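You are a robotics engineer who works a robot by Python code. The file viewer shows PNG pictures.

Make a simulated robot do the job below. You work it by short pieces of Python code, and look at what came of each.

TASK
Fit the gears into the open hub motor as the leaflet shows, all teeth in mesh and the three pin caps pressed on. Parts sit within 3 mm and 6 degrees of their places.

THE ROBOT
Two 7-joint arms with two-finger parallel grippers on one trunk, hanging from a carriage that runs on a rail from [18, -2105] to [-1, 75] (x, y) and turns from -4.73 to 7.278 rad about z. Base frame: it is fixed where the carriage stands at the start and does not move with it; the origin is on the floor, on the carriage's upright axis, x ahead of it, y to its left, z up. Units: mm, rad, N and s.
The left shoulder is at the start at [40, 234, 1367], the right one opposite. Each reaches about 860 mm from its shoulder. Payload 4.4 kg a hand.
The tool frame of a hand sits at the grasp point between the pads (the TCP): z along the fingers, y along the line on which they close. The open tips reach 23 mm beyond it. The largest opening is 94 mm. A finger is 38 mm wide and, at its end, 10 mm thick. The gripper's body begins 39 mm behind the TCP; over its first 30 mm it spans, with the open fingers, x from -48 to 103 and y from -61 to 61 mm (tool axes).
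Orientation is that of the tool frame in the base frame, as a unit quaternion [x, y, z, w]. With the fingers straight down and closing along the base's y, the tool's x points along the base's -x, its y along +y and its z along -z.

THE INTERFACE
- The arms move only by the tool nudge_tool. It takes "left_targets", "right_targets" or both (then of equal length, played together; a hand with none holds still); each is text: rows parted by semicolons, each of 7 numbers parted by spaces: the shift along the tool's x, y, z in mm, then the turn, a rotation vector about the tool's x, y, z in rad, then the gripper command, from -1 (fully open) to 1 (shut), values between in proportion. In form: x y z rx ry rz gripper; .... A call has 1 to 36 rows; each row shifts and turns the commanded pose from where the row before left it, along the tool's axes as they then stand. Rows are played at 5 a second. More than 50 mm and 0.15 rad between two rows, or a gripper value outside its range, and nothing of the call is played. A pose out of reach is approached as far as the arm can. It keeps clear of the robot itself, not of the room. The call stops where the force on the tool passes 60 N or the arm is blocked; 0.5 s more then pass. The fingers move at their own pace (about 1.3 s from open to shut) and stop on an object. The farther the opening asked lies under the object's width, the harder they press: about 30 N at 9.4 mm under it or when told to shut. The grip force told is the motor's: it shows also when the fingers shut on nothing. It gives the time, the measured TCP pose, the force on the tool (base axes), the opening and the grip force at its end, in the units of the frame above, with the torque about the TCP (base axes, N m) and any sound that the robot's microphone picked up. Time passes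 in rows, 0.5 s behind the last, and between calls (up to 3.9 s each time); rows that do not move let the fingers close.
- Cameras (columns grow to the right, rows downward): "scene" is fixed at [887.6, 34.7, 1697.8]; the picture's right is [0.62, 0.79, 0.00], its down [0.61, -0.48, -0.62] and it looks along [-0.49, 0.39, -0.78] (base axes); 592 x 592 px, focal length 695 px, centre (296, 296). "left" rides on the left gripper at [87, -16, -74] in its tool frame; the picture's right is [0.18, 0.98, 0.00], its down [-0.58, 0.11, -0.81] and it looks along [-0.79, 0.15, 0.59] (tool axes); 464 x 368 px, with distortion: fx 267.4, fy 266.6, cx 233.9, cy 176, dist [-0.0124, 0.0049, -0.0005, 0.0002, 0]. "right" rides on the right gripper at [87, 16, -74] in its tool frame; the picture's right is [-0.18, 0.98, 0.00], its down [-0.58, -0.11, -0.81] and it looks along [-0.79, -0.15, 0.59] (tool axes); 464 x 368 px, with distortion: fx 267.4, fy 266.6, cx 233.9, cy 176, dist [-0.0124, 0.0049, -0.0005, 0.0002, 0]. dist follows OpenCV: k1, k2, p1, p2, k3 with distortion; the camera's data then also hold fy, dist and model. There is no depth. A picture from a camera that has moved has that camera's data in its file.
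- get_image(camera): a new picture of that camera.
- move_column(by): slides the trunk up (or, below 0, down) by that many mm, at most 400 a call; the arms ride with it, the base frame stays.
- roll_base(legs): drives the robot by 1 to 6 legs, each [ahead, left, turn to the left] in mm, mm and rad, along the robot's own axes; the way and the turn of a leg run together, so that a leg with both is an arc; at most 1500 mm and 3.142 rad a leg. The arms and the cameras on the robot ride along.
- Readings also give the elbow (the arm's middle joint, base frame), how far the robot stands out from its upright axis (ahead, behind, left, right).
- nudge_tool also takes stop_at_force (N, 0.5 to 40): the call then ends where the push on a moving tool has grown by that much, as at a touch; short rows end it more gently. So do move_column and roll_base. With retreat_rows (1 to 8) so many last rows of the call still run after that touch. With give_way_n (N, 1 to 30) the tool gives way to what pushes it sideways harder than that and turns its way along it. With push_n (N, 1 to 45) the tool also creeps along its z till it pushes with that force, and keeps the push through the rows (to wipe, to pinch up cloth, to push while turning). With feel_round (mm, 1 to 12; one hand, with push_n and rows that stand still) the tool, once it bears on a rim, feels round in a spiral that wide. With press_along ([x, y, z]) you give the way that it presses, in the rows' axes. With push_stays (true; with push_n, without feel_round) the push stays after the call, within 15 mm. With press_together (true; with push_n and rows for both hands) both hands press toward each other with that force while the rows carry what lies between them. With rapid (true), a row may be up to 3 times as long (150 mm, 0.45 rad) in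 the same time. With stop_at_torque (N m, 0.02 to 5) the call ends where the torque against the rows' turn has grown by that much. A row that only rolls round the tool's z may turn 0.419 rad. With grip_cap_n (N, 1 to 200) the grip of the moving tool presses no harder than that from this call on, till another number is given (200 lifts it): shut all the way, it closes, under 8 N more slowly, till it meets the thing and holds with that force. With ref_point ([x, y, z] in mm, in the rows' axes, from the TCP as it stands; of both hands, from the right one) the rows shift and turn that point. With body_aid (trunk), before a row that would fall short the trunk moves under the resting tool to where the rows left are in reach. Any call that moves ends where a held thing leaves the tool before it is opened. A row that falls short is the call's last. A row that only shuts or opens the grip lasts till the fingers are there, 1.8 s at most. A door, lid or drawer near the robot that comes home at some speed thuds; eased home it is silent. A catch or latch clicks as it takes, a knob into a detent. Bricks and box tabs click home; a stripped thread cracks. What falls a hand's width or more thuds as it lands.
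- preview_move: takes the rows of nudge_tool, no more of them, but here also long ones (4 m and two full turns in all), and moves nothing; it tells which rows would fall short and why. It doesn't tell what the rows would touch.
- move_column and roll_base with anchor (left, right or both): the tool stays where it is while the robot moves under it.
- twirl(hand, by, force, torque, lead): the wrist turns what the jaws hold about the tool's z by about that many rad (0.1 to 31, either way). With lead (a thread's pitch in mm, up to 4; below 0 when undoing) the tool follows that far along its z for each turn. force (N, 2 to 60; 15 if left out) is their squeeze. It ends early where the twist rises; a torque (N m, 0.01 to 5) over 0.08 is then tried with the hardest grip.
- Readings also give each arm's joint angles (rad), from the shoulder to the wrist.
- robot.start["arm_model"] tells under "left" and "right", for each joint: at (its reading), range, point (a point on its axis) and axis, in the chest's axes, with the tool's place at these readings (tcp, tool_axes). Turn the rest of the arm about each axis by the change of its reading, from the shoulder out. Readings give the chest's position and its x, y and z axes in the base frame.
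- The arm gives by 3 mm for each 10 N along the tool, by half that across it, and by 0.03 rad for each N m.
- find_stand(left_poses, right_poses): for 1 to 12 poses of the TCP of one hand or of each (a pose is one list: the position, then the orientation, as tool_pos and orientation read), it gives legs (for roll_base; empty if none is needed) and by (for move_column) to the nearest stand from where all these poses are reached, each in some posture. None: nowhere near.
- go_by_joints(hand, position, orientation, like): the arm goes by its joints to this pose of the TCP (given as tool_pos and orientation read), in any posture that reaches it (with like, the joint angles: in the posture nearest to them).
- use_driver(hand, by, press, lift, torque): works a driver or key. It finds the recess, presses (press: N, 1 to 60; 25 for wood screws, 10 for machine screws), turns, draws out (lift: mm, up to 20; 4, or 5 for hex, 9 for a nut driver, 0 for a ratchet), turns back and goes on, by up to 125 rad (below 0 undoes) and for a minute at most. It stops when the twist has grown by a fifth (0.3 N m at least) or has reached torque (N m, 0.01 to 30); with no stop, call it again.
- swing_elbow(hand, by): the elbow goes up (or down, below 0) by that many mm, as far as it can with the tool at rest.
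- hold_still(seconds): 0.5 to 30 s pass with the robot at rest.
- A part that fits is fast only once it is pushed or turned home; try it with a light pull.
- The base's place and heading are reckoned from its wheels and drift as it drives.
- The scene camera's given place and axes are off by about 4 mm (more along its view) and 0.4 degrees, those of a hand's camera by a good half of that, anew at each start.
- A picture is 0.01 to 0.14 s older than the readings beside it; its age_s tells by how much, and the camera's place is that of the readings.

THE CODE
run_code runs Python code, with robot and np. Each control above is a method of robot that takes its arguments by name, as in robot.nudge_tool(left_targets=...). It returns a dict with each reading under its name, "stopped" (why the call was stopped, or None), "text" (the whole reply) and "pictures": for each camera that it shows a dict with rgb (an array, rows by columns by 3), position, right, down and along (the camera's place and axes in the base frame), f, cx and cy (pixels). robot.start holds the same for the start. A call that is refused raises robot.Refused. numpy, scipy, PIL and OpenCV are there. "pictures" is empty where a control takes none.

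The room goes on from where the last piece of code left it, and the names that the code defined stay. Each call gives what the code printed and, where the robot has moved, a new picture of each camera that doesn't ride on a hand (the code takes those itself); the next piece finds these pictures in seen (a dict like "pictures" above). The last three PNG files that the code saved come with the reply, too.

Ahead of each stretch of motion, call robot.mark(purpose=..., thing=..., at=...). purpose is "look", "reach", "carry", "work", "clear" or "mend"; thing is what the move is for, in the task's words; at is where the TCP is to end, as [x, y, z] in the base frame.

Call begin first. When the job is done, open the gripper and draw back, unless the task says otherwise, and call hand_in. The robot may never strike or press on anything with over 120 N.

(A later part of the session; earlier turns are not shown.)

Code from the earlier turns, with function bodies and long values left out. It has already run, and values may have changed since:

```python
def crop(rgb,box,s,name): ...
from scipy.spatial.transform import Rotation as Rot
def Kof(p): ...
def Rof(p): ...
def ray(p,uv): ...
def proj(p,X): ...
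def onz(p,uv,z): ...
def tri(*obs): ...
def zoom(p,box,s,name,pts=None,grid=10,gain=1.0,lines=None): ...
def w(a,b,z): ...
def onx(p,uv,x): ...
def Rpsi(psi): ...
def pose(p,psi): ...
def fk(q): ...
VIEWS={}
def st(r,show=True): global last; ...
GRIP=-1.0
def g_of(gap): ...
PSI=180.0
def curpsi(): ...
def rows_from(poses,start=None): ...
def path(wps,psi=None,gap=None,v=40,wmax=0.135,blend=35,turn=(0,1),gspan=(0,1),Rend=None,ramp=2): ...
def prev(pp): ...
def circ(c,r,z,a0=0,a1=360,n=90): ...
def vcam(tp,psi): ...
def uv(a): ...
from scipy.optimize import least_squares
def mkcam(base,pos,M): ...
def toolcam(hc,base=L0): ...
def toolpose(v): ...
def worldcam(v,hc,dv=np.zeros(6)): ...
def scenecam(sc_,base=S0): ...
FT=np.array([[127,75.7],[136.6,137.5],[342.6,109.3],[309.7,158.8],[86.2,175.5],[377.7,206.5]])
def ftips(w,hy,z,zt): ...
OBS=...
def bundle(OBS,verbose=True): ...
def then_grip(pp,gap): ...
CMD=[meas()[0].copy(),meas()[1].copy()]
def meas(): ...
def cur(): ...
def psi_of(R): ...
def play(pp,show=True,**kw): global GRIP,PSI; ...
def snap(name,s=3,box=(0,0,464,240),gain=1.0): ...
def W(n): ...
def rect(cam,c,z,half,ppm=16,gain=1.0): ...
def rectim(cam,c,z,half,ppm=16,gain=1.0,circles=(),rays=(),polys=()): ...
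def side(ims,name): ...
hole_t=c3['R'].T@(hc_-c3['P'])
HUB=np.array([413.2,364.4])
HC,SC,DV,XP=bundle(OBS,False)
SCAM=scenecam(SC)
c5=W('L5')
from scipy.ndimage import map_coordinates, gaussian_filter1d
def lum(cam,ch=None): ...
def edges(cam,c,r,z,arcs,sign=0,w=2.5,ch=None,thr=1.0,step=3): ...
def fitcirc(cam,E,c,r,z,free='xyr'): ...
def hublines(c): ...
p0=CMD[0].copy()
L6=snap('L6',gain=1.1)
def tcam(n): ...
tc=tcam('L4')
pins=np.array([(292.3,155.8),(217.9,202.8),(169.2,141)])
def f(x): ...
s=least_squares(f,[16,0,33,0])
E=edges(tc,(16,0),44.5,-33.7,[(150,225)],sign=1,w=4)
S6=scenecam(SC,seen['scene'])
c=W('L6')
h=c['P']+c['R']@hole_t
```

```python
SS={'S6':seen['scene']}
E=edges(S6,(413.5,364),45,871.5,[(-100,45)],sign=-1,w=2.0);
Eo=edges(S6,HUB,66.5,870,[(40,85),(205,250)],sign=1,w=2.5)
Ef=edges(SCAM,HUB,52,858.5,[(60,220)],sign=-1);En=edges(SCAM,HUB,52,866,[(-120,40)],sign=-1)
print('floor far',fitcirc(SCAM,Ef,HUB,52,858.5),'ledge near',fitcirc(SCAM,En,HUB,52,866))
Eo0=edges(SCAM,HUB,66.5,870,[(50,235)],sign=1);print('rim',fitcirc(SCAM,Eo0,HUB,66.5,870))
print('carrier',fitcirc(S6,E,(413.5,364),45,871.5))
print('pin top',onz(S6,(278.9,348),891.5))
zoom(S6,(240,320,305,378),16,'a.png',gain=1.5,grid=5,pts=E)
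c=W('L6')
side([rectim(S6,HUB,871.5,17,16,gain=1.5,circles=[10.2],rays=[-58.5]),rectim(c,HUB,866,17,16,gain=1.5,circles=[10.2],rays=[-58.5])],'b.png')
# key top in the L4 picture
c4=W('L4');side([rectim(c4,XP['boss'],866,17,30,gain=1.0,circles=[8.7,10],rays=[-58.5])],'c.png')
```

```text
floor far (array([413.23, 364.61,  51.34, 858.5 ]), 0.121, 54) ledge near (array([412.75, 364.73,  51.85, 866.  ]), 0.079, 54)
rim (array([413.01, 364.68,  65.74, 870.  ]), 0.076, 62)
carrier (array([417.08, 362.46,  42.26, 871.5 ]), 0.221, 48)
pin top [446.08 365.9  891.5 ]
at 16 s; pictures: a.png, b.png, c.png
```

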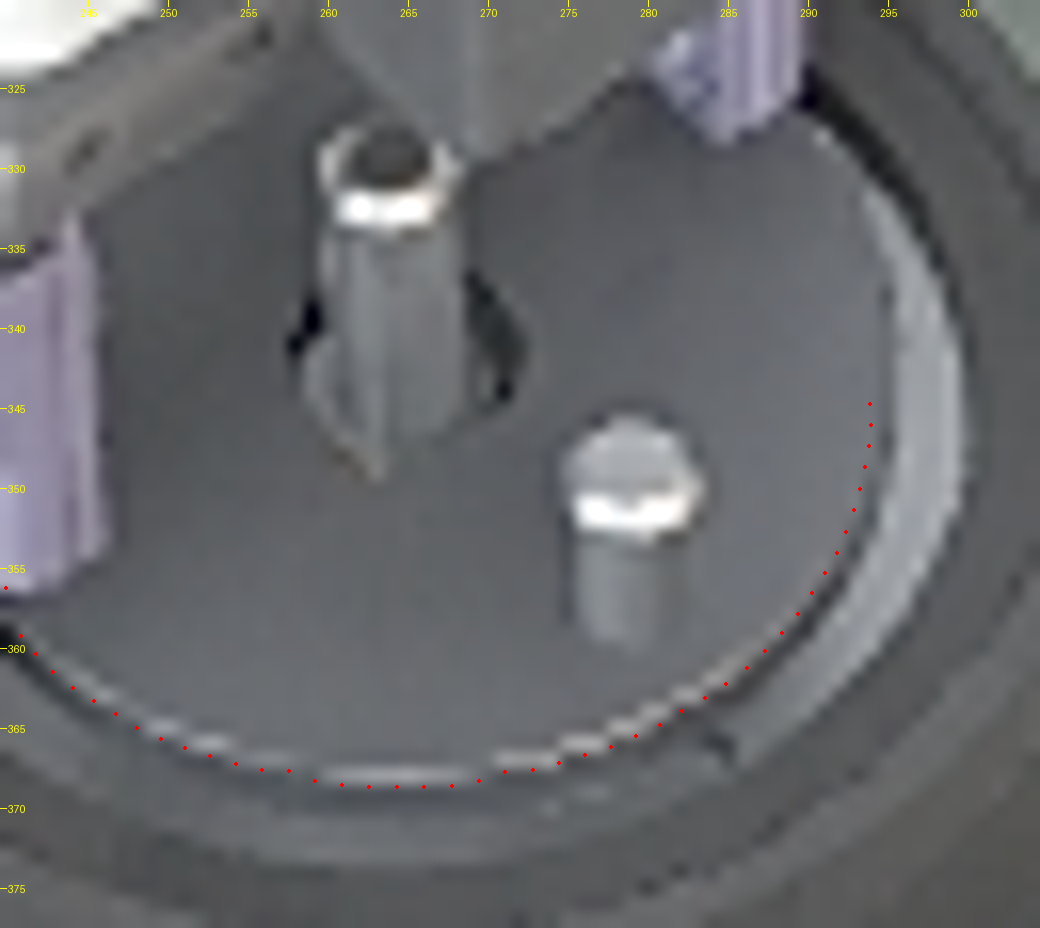

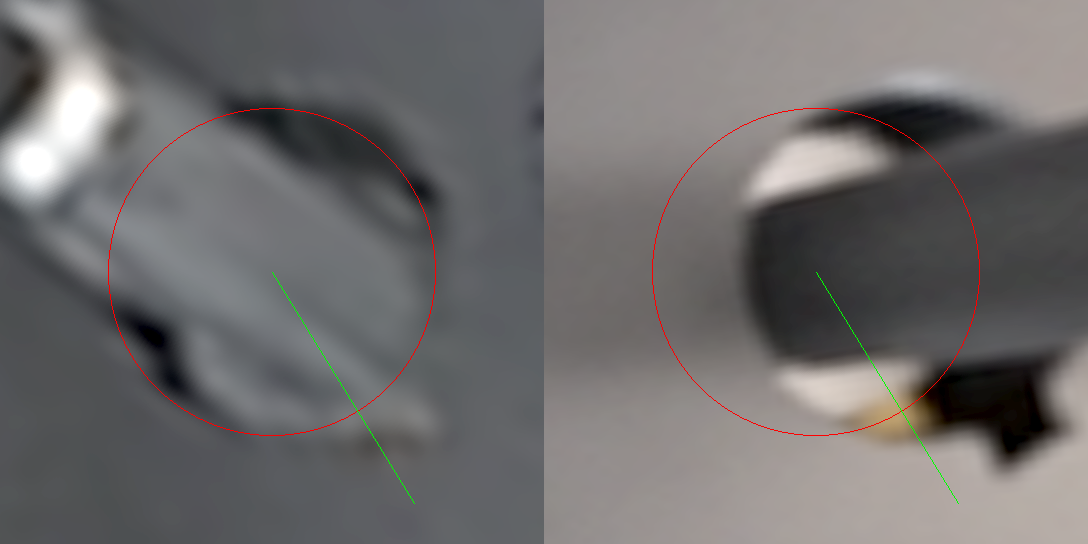

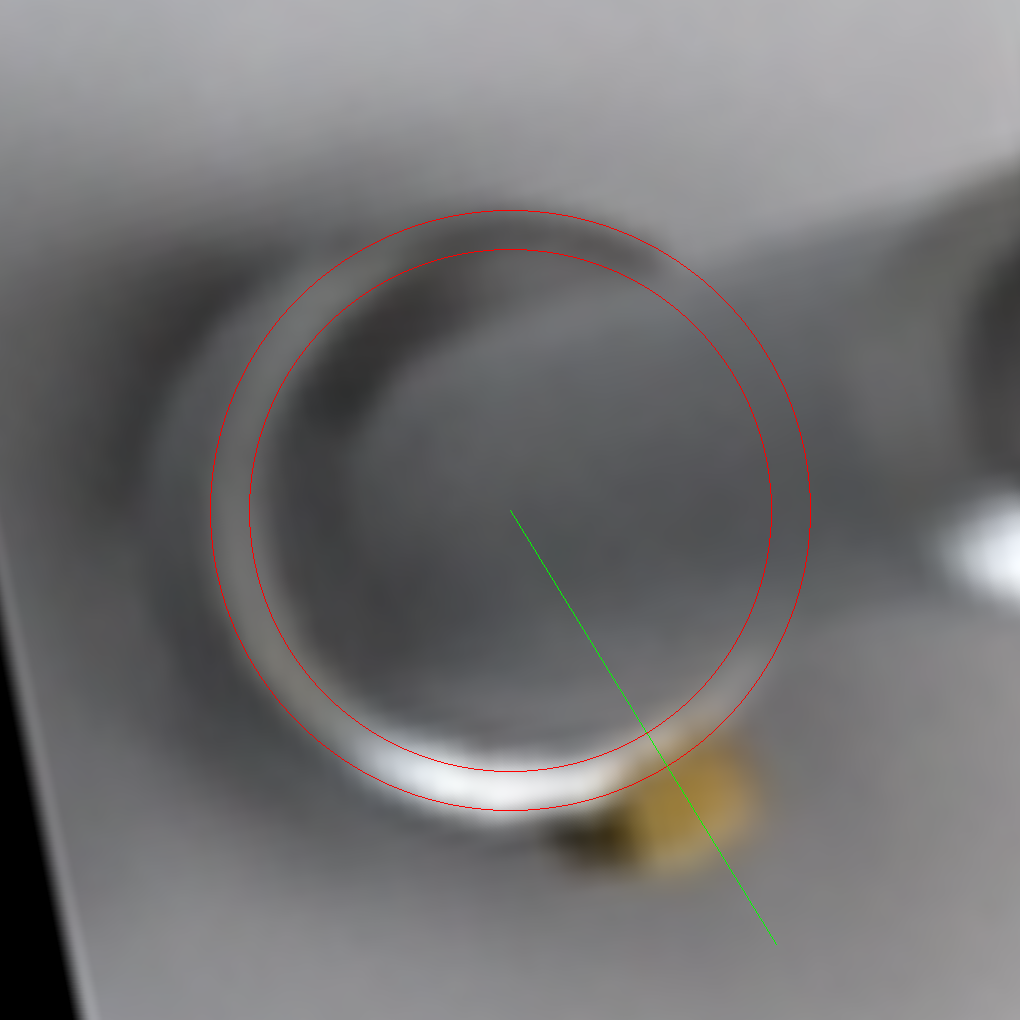

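```python
CMD[0]=np.array([398.95,364.65,899.7])
p0=CMD[0].copy()
d=np.array([-1.9,0.2-17.8*np.sin(np.radians(1.8)),0])
R1=Rpsi(182.9)
poses=[(p0+d*.6+[0,0,.2],Rpsi(182.2),GRIP),(p0+d,R1,GRIP)]+[(p0+d-[0,0,k*1.5],R1,GRIP) for k in range(1,9)]
play((poses,182.9),stop_at_force=12)
L7=snap('L7',gain=1.1)
zoom(L7,(190,105,265,205),10,'a.png',grid=5)
```

```text
t 18.2 pos [395.3 362.4 894.5] psi 182.86 tilt [-0.11 -0.12] F [-2.2  0.8 -2.8] T [-0.05  0.03 -0.01] gap 68.5 grip 30.0 
   q [ 0.63  1.2  -0.89  2.1   1.2  -1.53  0.85] elbow [ 148.1  573.5 1080.5] chest 1194.8 stopped stopped in row 10 (left hand): the force on the tool changed by as much as was asked; the commanded pose now lies on the row's line, as far along as the tool got
   >> ["left joints allow a turn about the tool's z of: [3.84, -2.443]", "stopped in row 10 (left hand): the force on the tool changed by as much as was asked; the commanded pose now lies on the row's line, as far along as the tool got"]
   cmd [397.05 364.29 887.7 ] 182.90 meas-cmd [-1.75 -1.89  6.8 ]
L7 pose [395.21 362.77 895.42] psi 182.85 tilt [-0.06 -0.12] cam-in-tool [ 87.18 -14.42 -75.69] pose-cmd [-1.84 -1.52  7.72]
at 18 s; pictures: scene, L7.png, a.png
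```

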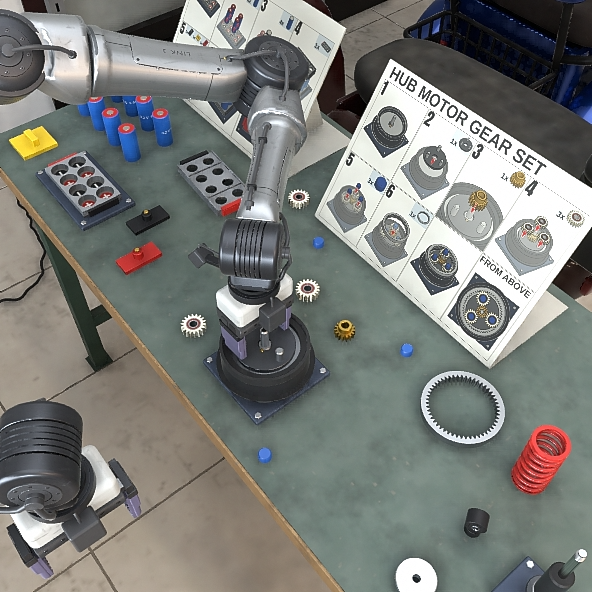

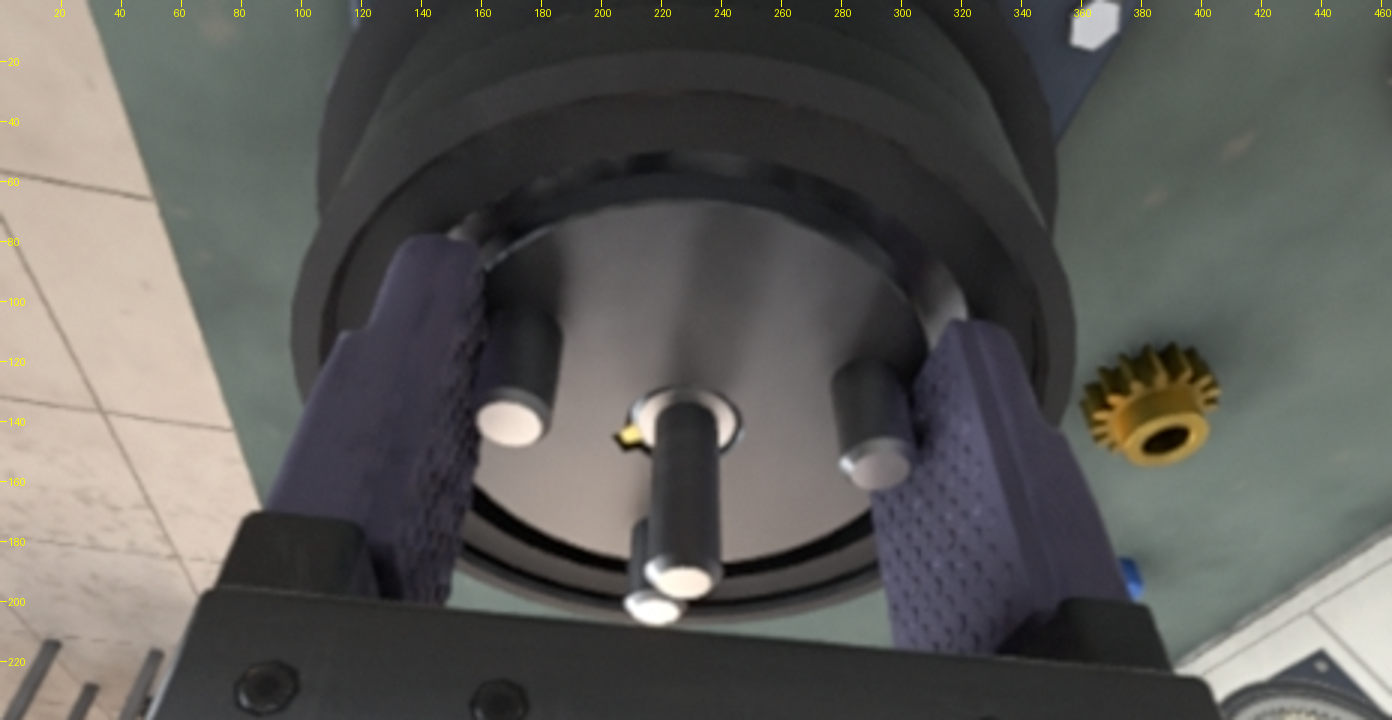

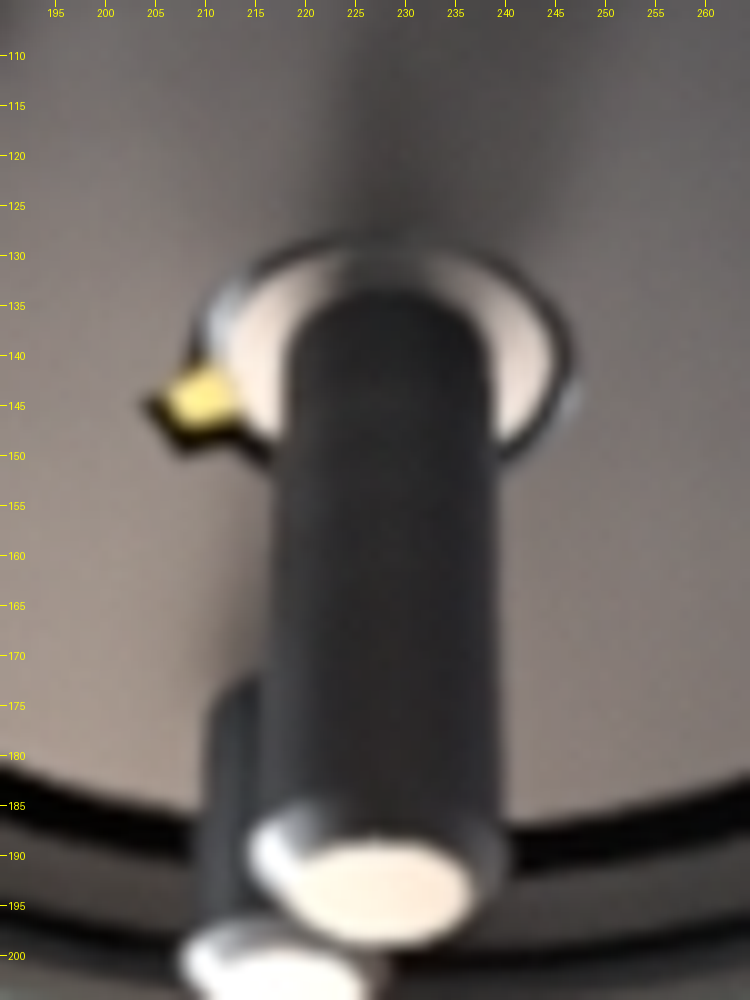

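```python
SS['S7']=seen['scene']
CMD[0]=np.array([397.05,364.29,894.7])
OFF=np.array([-1.5,-1.0,0.3])
def here(gap): return [(CMD[0].copy(),CMD[1],g_of(gap))],PSI
def release_then(gap0,fn):
    "one call: open the fingers, then go on along the path"
    global GRIP
    first=here(gap0)[0]; old=GRIP; GRIP=g_of(gap0); pp=fn(); GRIP=old
    return first+pp[0],pp[1]
sun=XP['sun'].copy()
robot.mark(purpose='clear',thing='planet carrier',at=[396,363,935])
p0=CMD[0].copy()
pp=release_then(78,lambda: path([p0+[0,0,48],np.r_[sun[0]-8,sun[1]-25,935]-OFF,np.r_[sun[:2],885]-OFF],psi=153.1,gap=44,turn=(0.2,1),gspan=(0.3,1),v=35,blend=20))
prev(pp)
play(here(78))
robot.mark(purpose='reach',thing='sun gear',at=[435,502,838])
play((pp[0][1:],pp[1]))
L8=snap('L8');SS['S8']=robot.get_image(camera='scene')['pictures']['scene']
c=W('L8');side([rectim(c,sun,821,22,16,gain=1.8,circles=[6,11]),rectim(c,sun,813,22,16,circles=[17])],'a.png')
```

```text
10 rows; every row is in reach
t 19.1 pos [397.2 363.8 894.8] psi 182.86 tilt [ 0.   -0.11] F [0.4 0.  1. ] T [0.02 0.01 0.01] gap 77.4 grip 0.1 
   q [ 0.63  1.2  -0.89  2.1   1.2  -1.53  0.84] elbow [ 152.5  577.2 1082.5] chest 1194.9 stopped None
   >> ["left joints allow a turn about the tool's z of: [3.84, -2.443]"]
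   cmd [397.05 364.29 894.7 ] 182.90 meas-cmd [ 0.15 -0.49  0.1 ]
t 21.6 pos [435.8 502.1 883.9] psi 153.29 tilt [-0.05 -0.22] F [ 0.5 -0.7  0.2] T [-0.02  0.02  0.  ] gap 43.3 grip 0.1 
   q [ 0.63  1.31 -0.86  1.74  1.32 -1.4  -0.1 ] elbow [ 128.9  587.  1110.2] chest 1194.9 stopped None
   >> ["left joints allow a turn about the tool's z of: [2.793, -3.142]"]
   cmd [436.61 503.43 884.7 ] 153.10 meas-cmd [-0.81 -1.33 -0.8 ]
L8 pose [435.72 502.44 884.18] psi 153.28 tilt [-0.03 -0.19] cam-in-tool [ 87.37 -14.73 -74.52] pose-cmd [-0.89 -0.98 -0.52]
at 22 s; pictures: scene, L8.png, a.png
```

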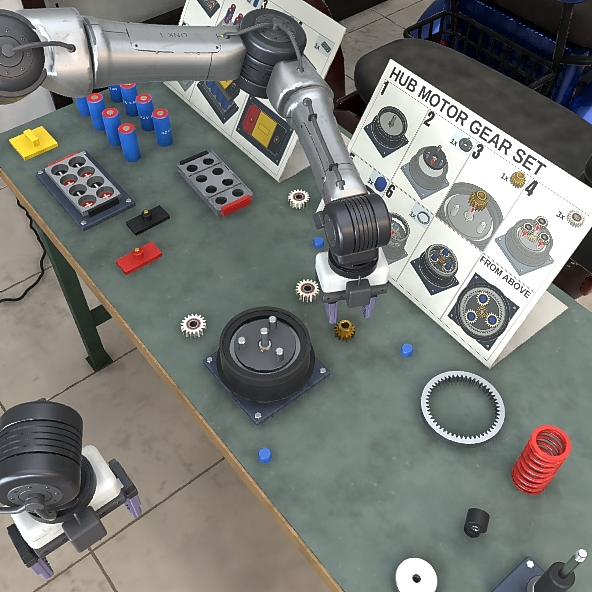

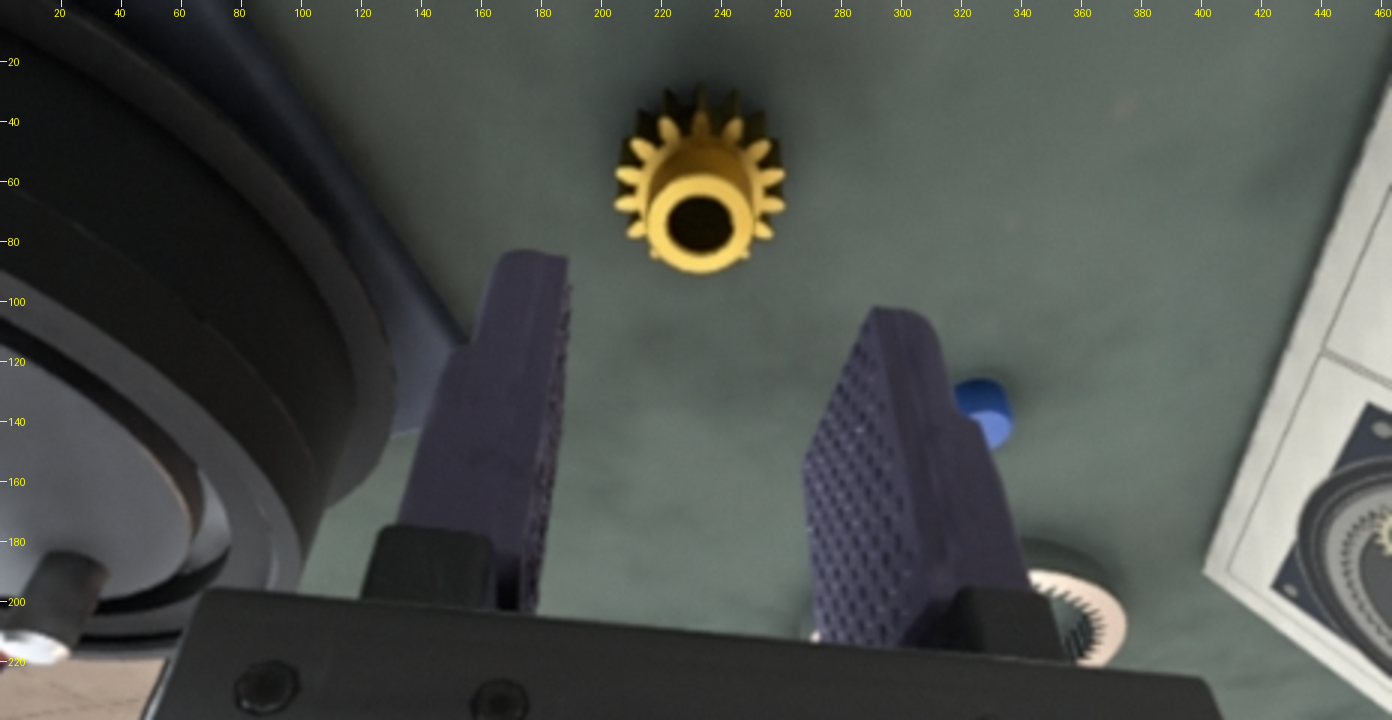

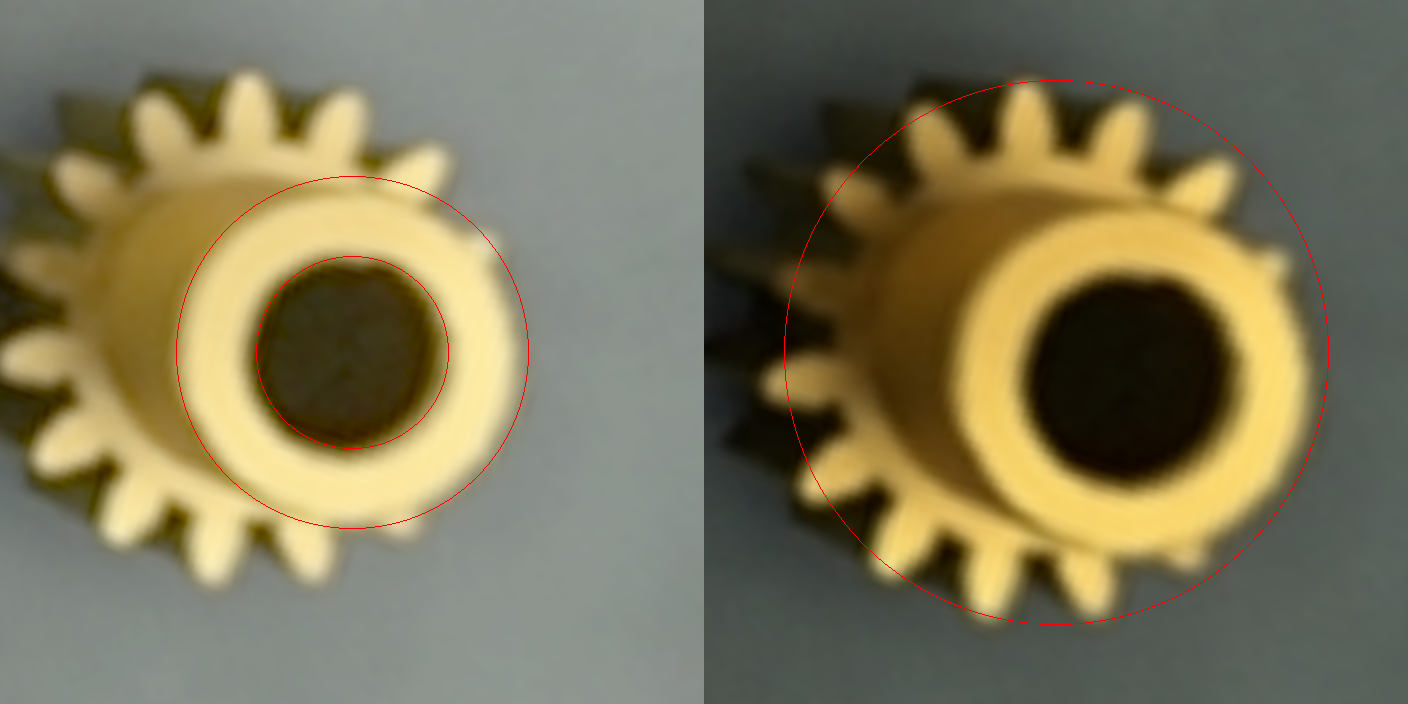

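```python
def centre_px(cam,c,r,z,sign,ch=None,w=2.5,arcs=[(0,354)]):
    for it in range(2):
        E=edges(cam,c,r,z,arcs,sign=sign,ch=ch,w=w,step=6); x,e,n=fitcirc(cam,E,c,r,z); c,r=x[:2],x[2]
    return proj(cam,[x[0],x[1],z])[0],x,e,n
for n in ['L1','L4','L5','L6','L7','L8']:
    o=centre_px(W(n),sun,6,821,1,ch=(.5,.5,0));print(n,o);OBS['sun'][n]=tuple(o[0])
for n in ['L5','L6','L7']:
    o=centre_px(W(n),HUB,4.5,900.5,-1,arcs=[(-70,200)]);print(n,o);OBS['shaft'][n]=tuple(o[0])
OBS['shaft']['S']=(263.8,329.3)
OBS['boss']['L7']=(228.2,140.2);OBS['key']['L7']=(209.6,144.3)
S8=scenecam(SC,SS['S8'])
zoom(S8,(228,305,300,378),14,'a.png',grid=5,gain=1.3)
zoom(L7,(345,0,385,30),20,'b.png',grid=5)
```

```text
L1 (array([218.2 ,  62.46]), array([435.26, 502.63,   5.83, 821.  ]), 0.101, 60)
L4 (array([384.22,  63.63]), array([435.73, 502.93,   5.98, 821.  ]), 0.056, 60)
L5 (array([389.49, 136.35]), array([435.26, 502.45,   5.81, 821.  ]), 0.148, 60)
L6 (array([390.61, 138.89]), array([434.3 , 501.72,   5.71, 821.  ]), 0.117, 60)
L7 (array([388.11, 146.47]), array([434.93, 502.39,   5.68, 821.  ]), 0.121, 60)
L8 (array([232.92,  74.91]), array([434.79, 502.17,   6.37, 821.  ]), 0.057, 60)
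L5 (array([225.79, 179.79]), array([413.81, 363.86,   4.5 , 900.5 ]), 0.064, 45)
L6 (array([226.66, 183.47]), array([413.14, 363.91,   4.46, 900.5 ]), 0.064, 46)
L7 (array([227.49, 193.96]), array([414.51, 364.43,   4.44, 900.5 ]), 0.094, 46)
at 22 s; pictures: a.png, b.png
```

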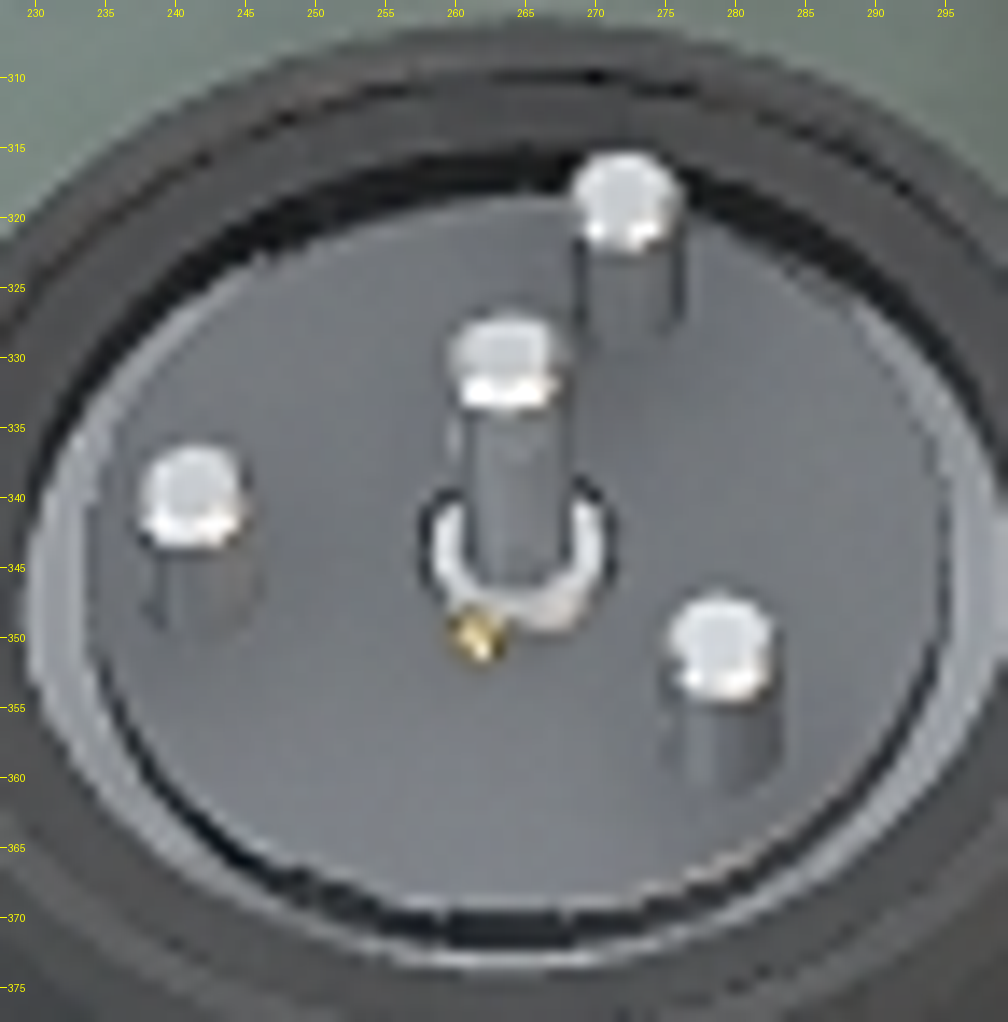

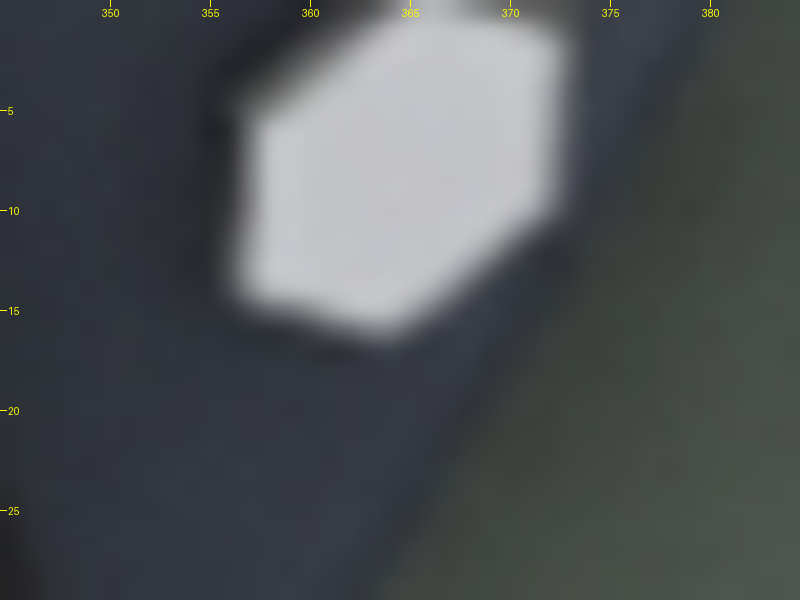

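```python
OBS['P0']={'S':(278.8,350.1),'L7':(217.9,202.8)};OBS['P1']={'S':(272.1,318.1),'L7':(292.3,155.8)};OBS['P2']={'S':(241.3,339.1),'L7':(169.2,141)}
OBS['b4']={'L7':(364.3,7.6)};OBS['b1']={'S':(208.8,358.6)}
OBS['key']['S']=(261.7,349.8);OBS['shaft']['S']=(263.7,329.4)
XP['b4']=np.array([352.5,425,812.6]);XP['b1']=np.array([353,303,812.6])
def cons(X):
    r=[]
    for tr in (('pinA','pinB','pinC'),('P0','P1','P2')):
        a,b,c=[X[k] for k in tr]
        r+=[(np.linalg.norm(u-v)-33*3**.5)/.08 for u,v in((a,b),(b,c),(c,a))]+[(a[2]-b[2])/.1,(b[2]-c[2])/.1]
    m=np.mean([X[k] for k in('P0','P1','P2')],0)
    r+=list((m-X['boss'])[:2]/.15)+list((X['shaft']-X['boss'])[:2]/.05)
    r+=list((np.mean([X[k] for k in('pinA','pinB','pinC')],0)-X['hole'])[:2]/.1)
    B=[X[k]-X['boss'] for k in('b1','b2','b3','b4')]
    for i in range(4):
        u,v=B[i],B[(i+1)%4]; r+=list((np.array([-u[1],u[0],u[2]])-v)/.1)
    return np.array(r)
def bundle(OBS,verbose=True):
    names=list(OBS); vs=sorted({k for o in OBS.values() for k in o if k!='S'})
    X0=[XP[n] if n in XP else tri(*[((SCAM if k=='S' else W(k)),u) for k,u in OBS[n].items()])[0] for n in names]
    TP={k:toolpose(VIEWS[k]) for k in vs}
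    def un(x): return x[:6],x[6:12],x[12:16],x[16:16+6*len(vs)].reshape(-1,6),x[16+6*len(vs):].reshape(-1,3)
    def res(x,rep=False):
        hc,sc_,f,dv,X=un(x); r=[hc[:3]/2,hc[3:]/0.004,sc_[:3]/5,sc_[3:]/0.007,(f[:3]-[19,47,23])/[.6,.5,.4],(dv[:,:3]/0.6).ravel(),(dv[:,3:]/0.0012).ravel(),cons(dict(zip(names,X)))]
        t=toolcam(hc);M=Rof(t)
        e=(proj(t,ftips(*f))-FT); r.append(e.ravel()/0.6)
        if rep: print('tips',e.round(1).tolist())
        cams={}
        for i,k in enumerate(vs):
            R=Rot.from_rotvec(dv[i,3:]).as_matrix()@TP[k][1]; cams[k]=mkcam(VIEWS[k],TP[k][0]+dv[i,:3]+R@t['position'],M@R.T)
        cams['S']=scenecam(sc_)
        for k,c in cams.items():
            idx=[i for i,n in enumerate(names) if k in OBS[n]]
            e=proj(c,X[idx])-np.array([OBS[names[i]][k] for i in idx]); r.append(e.ravel()/0.3)
            if rep: print(k,{names[i]:e[j].round(1).tolist() for j,i in enumerate(idx) if np.abs(e[j]).max()>.35})
        return np.concatenate(r)
    s=least_squares(res,np.r_[HC,SC,18.3,47.4,23,-28,np.zeros(6*len(vs)),np.ravel(X0)],x_scale='jac')
    s=least_squares(res,s.x,x_scale='jac',loss='soft_l1',f_scale=1.5)
    hc,sc_,f,dv,X=un(s.x); sd=np.sqrt(np.diag(np.linalg.inv(s.jac.T@s.jac)))
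    if verbose:
        res(s.x,True); print('hc',hc[:3],np.degrees(hc[3:]),'sd',sd[:3],np.degrees(sd[3:6]),'sc',sc_[:3],np.degrees(sc_[3:]),'f',f)
        for k,d in zip(vs,dv): print(k,d[:3],np.degrees(d[3:]),'true-reading',TP[k][0]+d[:3]-VIEWS[k]['tp'],'true-pic',d[:3]-(TP[k][0]-VIEWS[k]['tp']))
        for n,x in zip(names,X): print(n,x)
    return hc,sc_,dict(zip(vs,dv)),dict(zip(names,X))
HC,SC,DV,XP=bundle(OBS);SCAM=scenecam(SC)
HUB=XP['boss'][:2].copy()
print([np.degrees(np.arctan2(*(XP[k][:2]-HUB)[::-1])) for k in('P0','P1','P2')])
from scipy.optimize import minimize
def gearfit(cam,c,z,N,radii,arc=(0,360),ch=None,free=True):
    "centre and phase of a gear's top face: the tooth pattern's strongest response"
    G=lum(cam,ch); a=np.radians(np.arange(arc[0],arc[1],0.5))
    def amp(x):
        P_=np.concatenate([np.c_[x[0]+r*np.cos(a),x[1]+r*np.sin(a),np.full(len(a),float(z))] for r in radii]);u=proj(cam,P_)
        v=map_coordinates(G,[u[:,1],u[:,0]],order=1).reshape(len(radii),-1);v=v-v.mean(1,keepdims=True)
        return (v*np.exp(1j*N*a)).mean()
    x=np.array(c[:2],float)
    if free: x=minimize(lambda x:-abs(amp(x)),x,method='Nelder-Mead',options=dict(xatol=.01,initial_simplex=[x,x+[.5,0],x+[0,.5]])).x
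    A=amp(x);return x,round((np.degrees(np.angle(A))/N)%(360/N),2),round(abs(A),1)
for z in (810,811,812): print(z,gearfit(W('L8'),XP['sun'],z,15,[14.5,15,15.5,16],(54,270),(1,0,-1)))
```

```text
tips [[0.1, -0.5], [-0.4, 0.1], [-0.5, 0.1], [-0.1, 0.6], [0.0, 0.6], [-0.1, -0.7]]
L0 {'cap1': [-0.8, -0.0], 'cap2': [-0.1, -0.4], 'pinB': [0.4, 0.1], 'hole': [0.5, -0.1], 'ring': [-0.1, 0.8]}
L1 {'boss': [0.4, 0.1]}
L2 {'pinA': [0.6, -0.4]}
L3 {'pinA': [0.1, 0.4]}
L4 {'cap2': [0.3, 0.4], 'sun': [-0.1, -0.6], 'boss': [-0.4, 0.1]}
L5 {}
L6 {}
L7 {}
L8 {}
S {'cap1': [0.2, 0.5], 'cap2': [-0.0, 0.4]}
hc [ 2.14 -1.73 -1.2 ] [-0.15  0.06 -0.18] sd [0.49 0.26 0.64] [0.07 0.09 0.1 ] sc [2.13 2.6  1.71] [ 0.41 -0.27 -0.07] f [ 18.43  47.88  23.05 -28.46]
L0 [-0.49  0.3   0.05] [0.02 0.02 0.02] true-reading [-0.58  0.84 -0.04] true-pic [-0.4  -0.23  0.14]
L1 [-0.3  -0.11 -0.05] [-0.03  0.06 -0.01] true-reading [-0.67  0.49  0.1 ] true-pic [ 0.07 -0.71 -0.2 ]
L2 [ 0.07 -0.36 -0.23] [ 0.04 -0.    0.01] true-reading [-0.03  0.18  0.33] true-pic [ 0.18 -0.91 -0.79]
L3 [-0.11 -0.9   0.15] [-0.01  0.01 -0.01] true-reading [ 0.67 -0.8   0.79] true-pic [-0.88 -1.   -0.48]
L4 [-0.06 -0.1   0.19] [ 0.01 -0.01  0.05] true-reading [-0.58 -0.14  0.58] true-pic [ 0.47 -0.06 -0.21]
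L5 [0.16 0.48 0.01] [-0.02  0.    0.  ] true-reading [-0.22  0.67  0.71] true-pic [ 0.53  0.3  -0.69]
L6 [0.28 0.21 0.24] [ 0.02 -0.01 -0.01] true-reading [-0.11  0.71  1.47] true-pic [ 0.67 -0.29 -0.99]
L7 [ 0.19  0.13 -0.53] [ 0.06 -0.02 -0.03] true-reading [0.1  0.49 0.39] true-pic [ 0.28 -0.24 -1.45]
L8 [0.17 0.12 0.09] [ 0. -0. -0.] true-reading [0.1  0.46 0.37] true-pic [ 0.25 -0.23 -0.2 ]
cap1 [527.62 275.96 808.93]
cap2 [521.47 554.81 809.48]
b3 [472.66 425.83 812.83]
b2 [474.23 303.58 812.85]
pinA [560.85 343.19 827.56]
pinB [566.43 400.07 827.59]
pinC [612.87 366.76 827.61]
hole [580.05 369.96 807.45]
ring [645.52 545.92 811.99]
leafc [623.3  632.04 804.47]
sun [434.41 502.52 821.64]
shaft [412.32 363.93 901.74]
key [418.32 354.44 866.22]
boss [412.31 363.91 866.54]
P0 [445.4  365.41 887.44]
P1 [394.44 391.33 887.45]
P2 [397.52 334.24 887.49]
b4 [350.38 424.25 812.83]
b1 [351.98 301.98 812.84]
[np.float64(2.5976784862757283), np.float64(123.09381307282383), np.float64(-116.50481733477731)]
810 (array([435.43, 502.32]), np.float64(19.76), np.float64(20.8))
811 (array([434.86, 502.5 ]), np.float64(19.78), np.float64(20.8))
812 (array([434.28, 502.64]), np.float64(19.73), np.float64(20.7))
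at 22 s; pictures: none, as the robot has not moved
```

```python
sun=XP['sun'].copy();PA=3.06
OFF=W('L8')['P']-CMD[0];print(OFF)
robot.mark(purpose='reach',thing='sun gear',at=[434.4,502.5,837])
play(then_grip(path([np.r_[sun[:2],858]-OFF,np.r_[sun[:2],837]-OFF],psi=157.7,gap=33,v=16),0))
L9=snap('L9')
c=W('L9');o=centre_px(c,sun,6.2,821.6,1,ch=(.5,.5,0));print(o)
print(gearfit(c,o[1],812,15,[14.5,15,15.5,16],(60,276),(1,0,-1)))
side([rectim(c,sun,821.6,22,16,gain=1.3,circles=[6.2,10.5]),rectim(c,sun,812,22,16,circles=[17])],'a.png')
```

```text
[-0.71 -0.87 -0.43]
t 24.1 pos [434.6 501.5 836.7] psi 157.51 tilt [-0.16 -0.2 ] F [ 0.1 -0.1  0.2] T [0.01 0.03 0.  ] gap 19.9 grip 30.0 
   q [ 0.57  1.26 -0.89  1.68  1.27 -1.32 -0.04] elbow [ 132.   584.9 1089.9] chest 1194.9 stopped None
   >> ["left joints allow a turn about the tool's z of: [2.967, -2.967]"]
   cmd [435.12 503.39 837.43] 157.70 meas-cmd [-0.52 -1.89 -0.73]
L9 pose [434.99 501.46 836.98] psi 157.58 tilt [-0.1  -0.17] cam-in-tool [ 86.21 -15.3  -74.43] pose-cmd [-0.13 -1.92 -0.45]
(array([233.23, 134.15]), array([434.18, 501.47,   6.31, 821.6 ]), 0.075, 60)
(array([433.98, 501.11]), np.float64(17.95), np.float64(3.5))
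at 24 s; pictures: scene, L9.png, a.png
```

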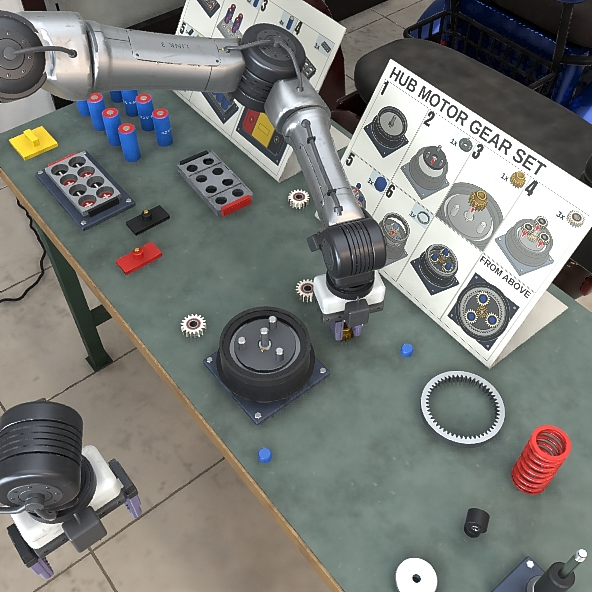

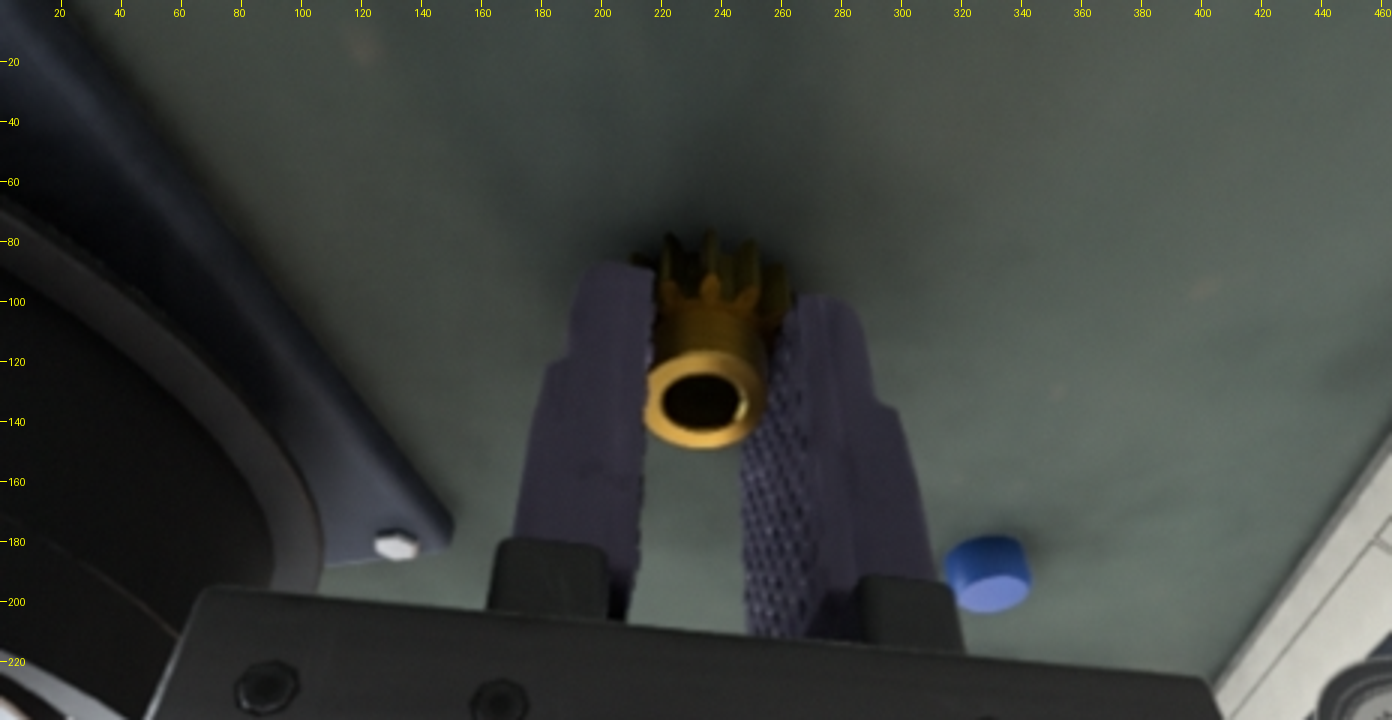

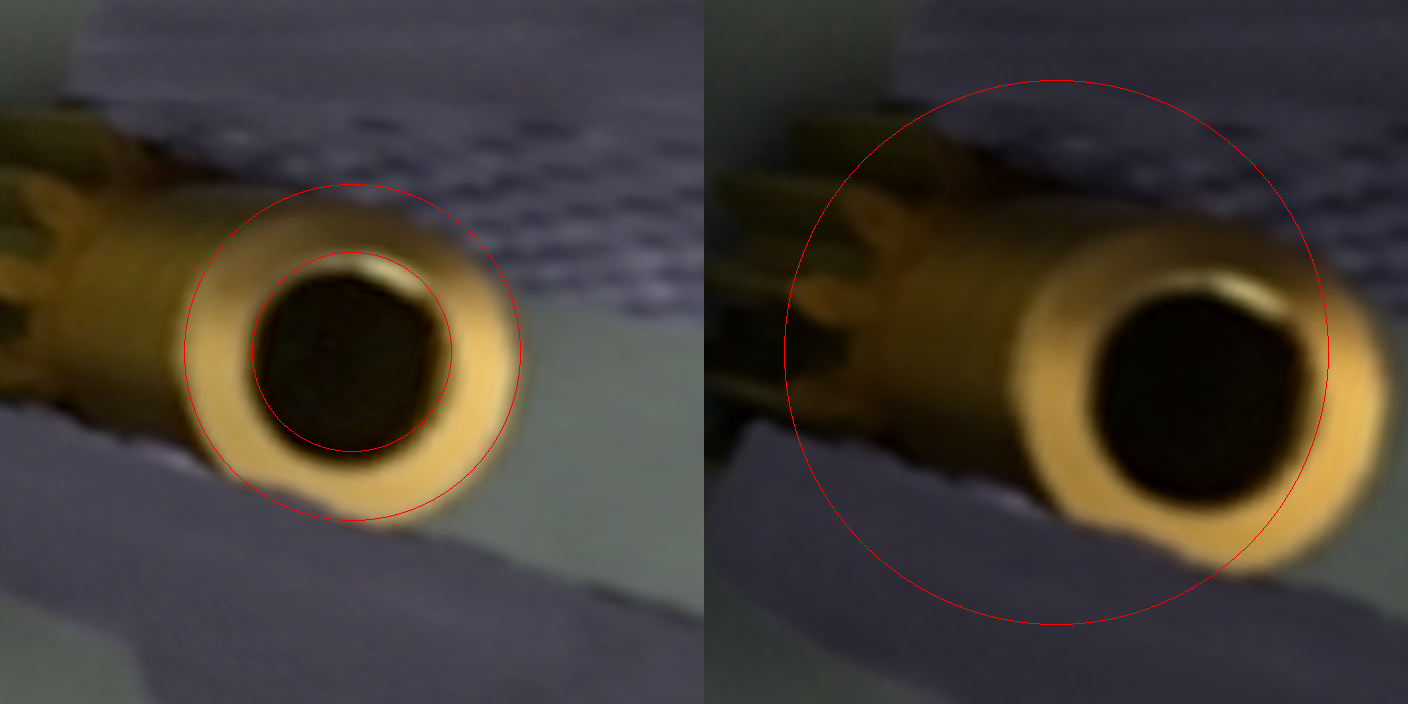

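```python
c=W('L9');sun_t=c['R'].T@(np.array([434.35,501.6,821.6])-c['P']);print(sun_t)
OFF=np.array([-0.9,-0.9,0.3])
t=HUB-(Rpsi(153.1)@sun_t)[:2]
robot.mark(purpose='carry',thing='sun gear',at=[t[0],t[1],903])
p0=CMD[0].copy()
play(path([[p0[0],p0[1],935],np.r_[t+[3,25],955]-OFF,np.r_[t,943]-OFF],psi=153.1,v=35,blend=45))
L10=snap('L10');SS['S10']=robot.get_image(camera='scene')['pictures']['scene']
zoom(SS['S10'],(225,290,305,370),12,'a.png',grid=5,gain=1.3)
```

```text
[ 0.64 -0.07 15.39]
t 26.4 pos [412.3 362.6 941.1] psi 153.07 tilt [0.05 0.22] F [-0.1 -1.1 -1. ] T [-0.01 -0.02 -0.01] gap 19.9 grip 29.9 
   q [ 0.75  1.2  -0.87  2.1   1.29 -1.63  0.33] elbow [ 166.2  572.  1093.3] chest 1194.5 stopped None
   >> ["left joints allow a turn about the tool's z of: [3.316, -2.793]"]
   cmd [413.81 364.58 942.7 ] 153.10 meas-cmd [-1.51 -1.98 -1.6 ]
L10 pose [412.5  362.98 942.24] psi 153.10 tilt [0.07 0.18] cam-in-tool [ 86.96 -14.35 -76.18] pose-cmd [-1.31 -1.6  -0.46]
at 26 s; pictures: scene, L10.png, a.png
```

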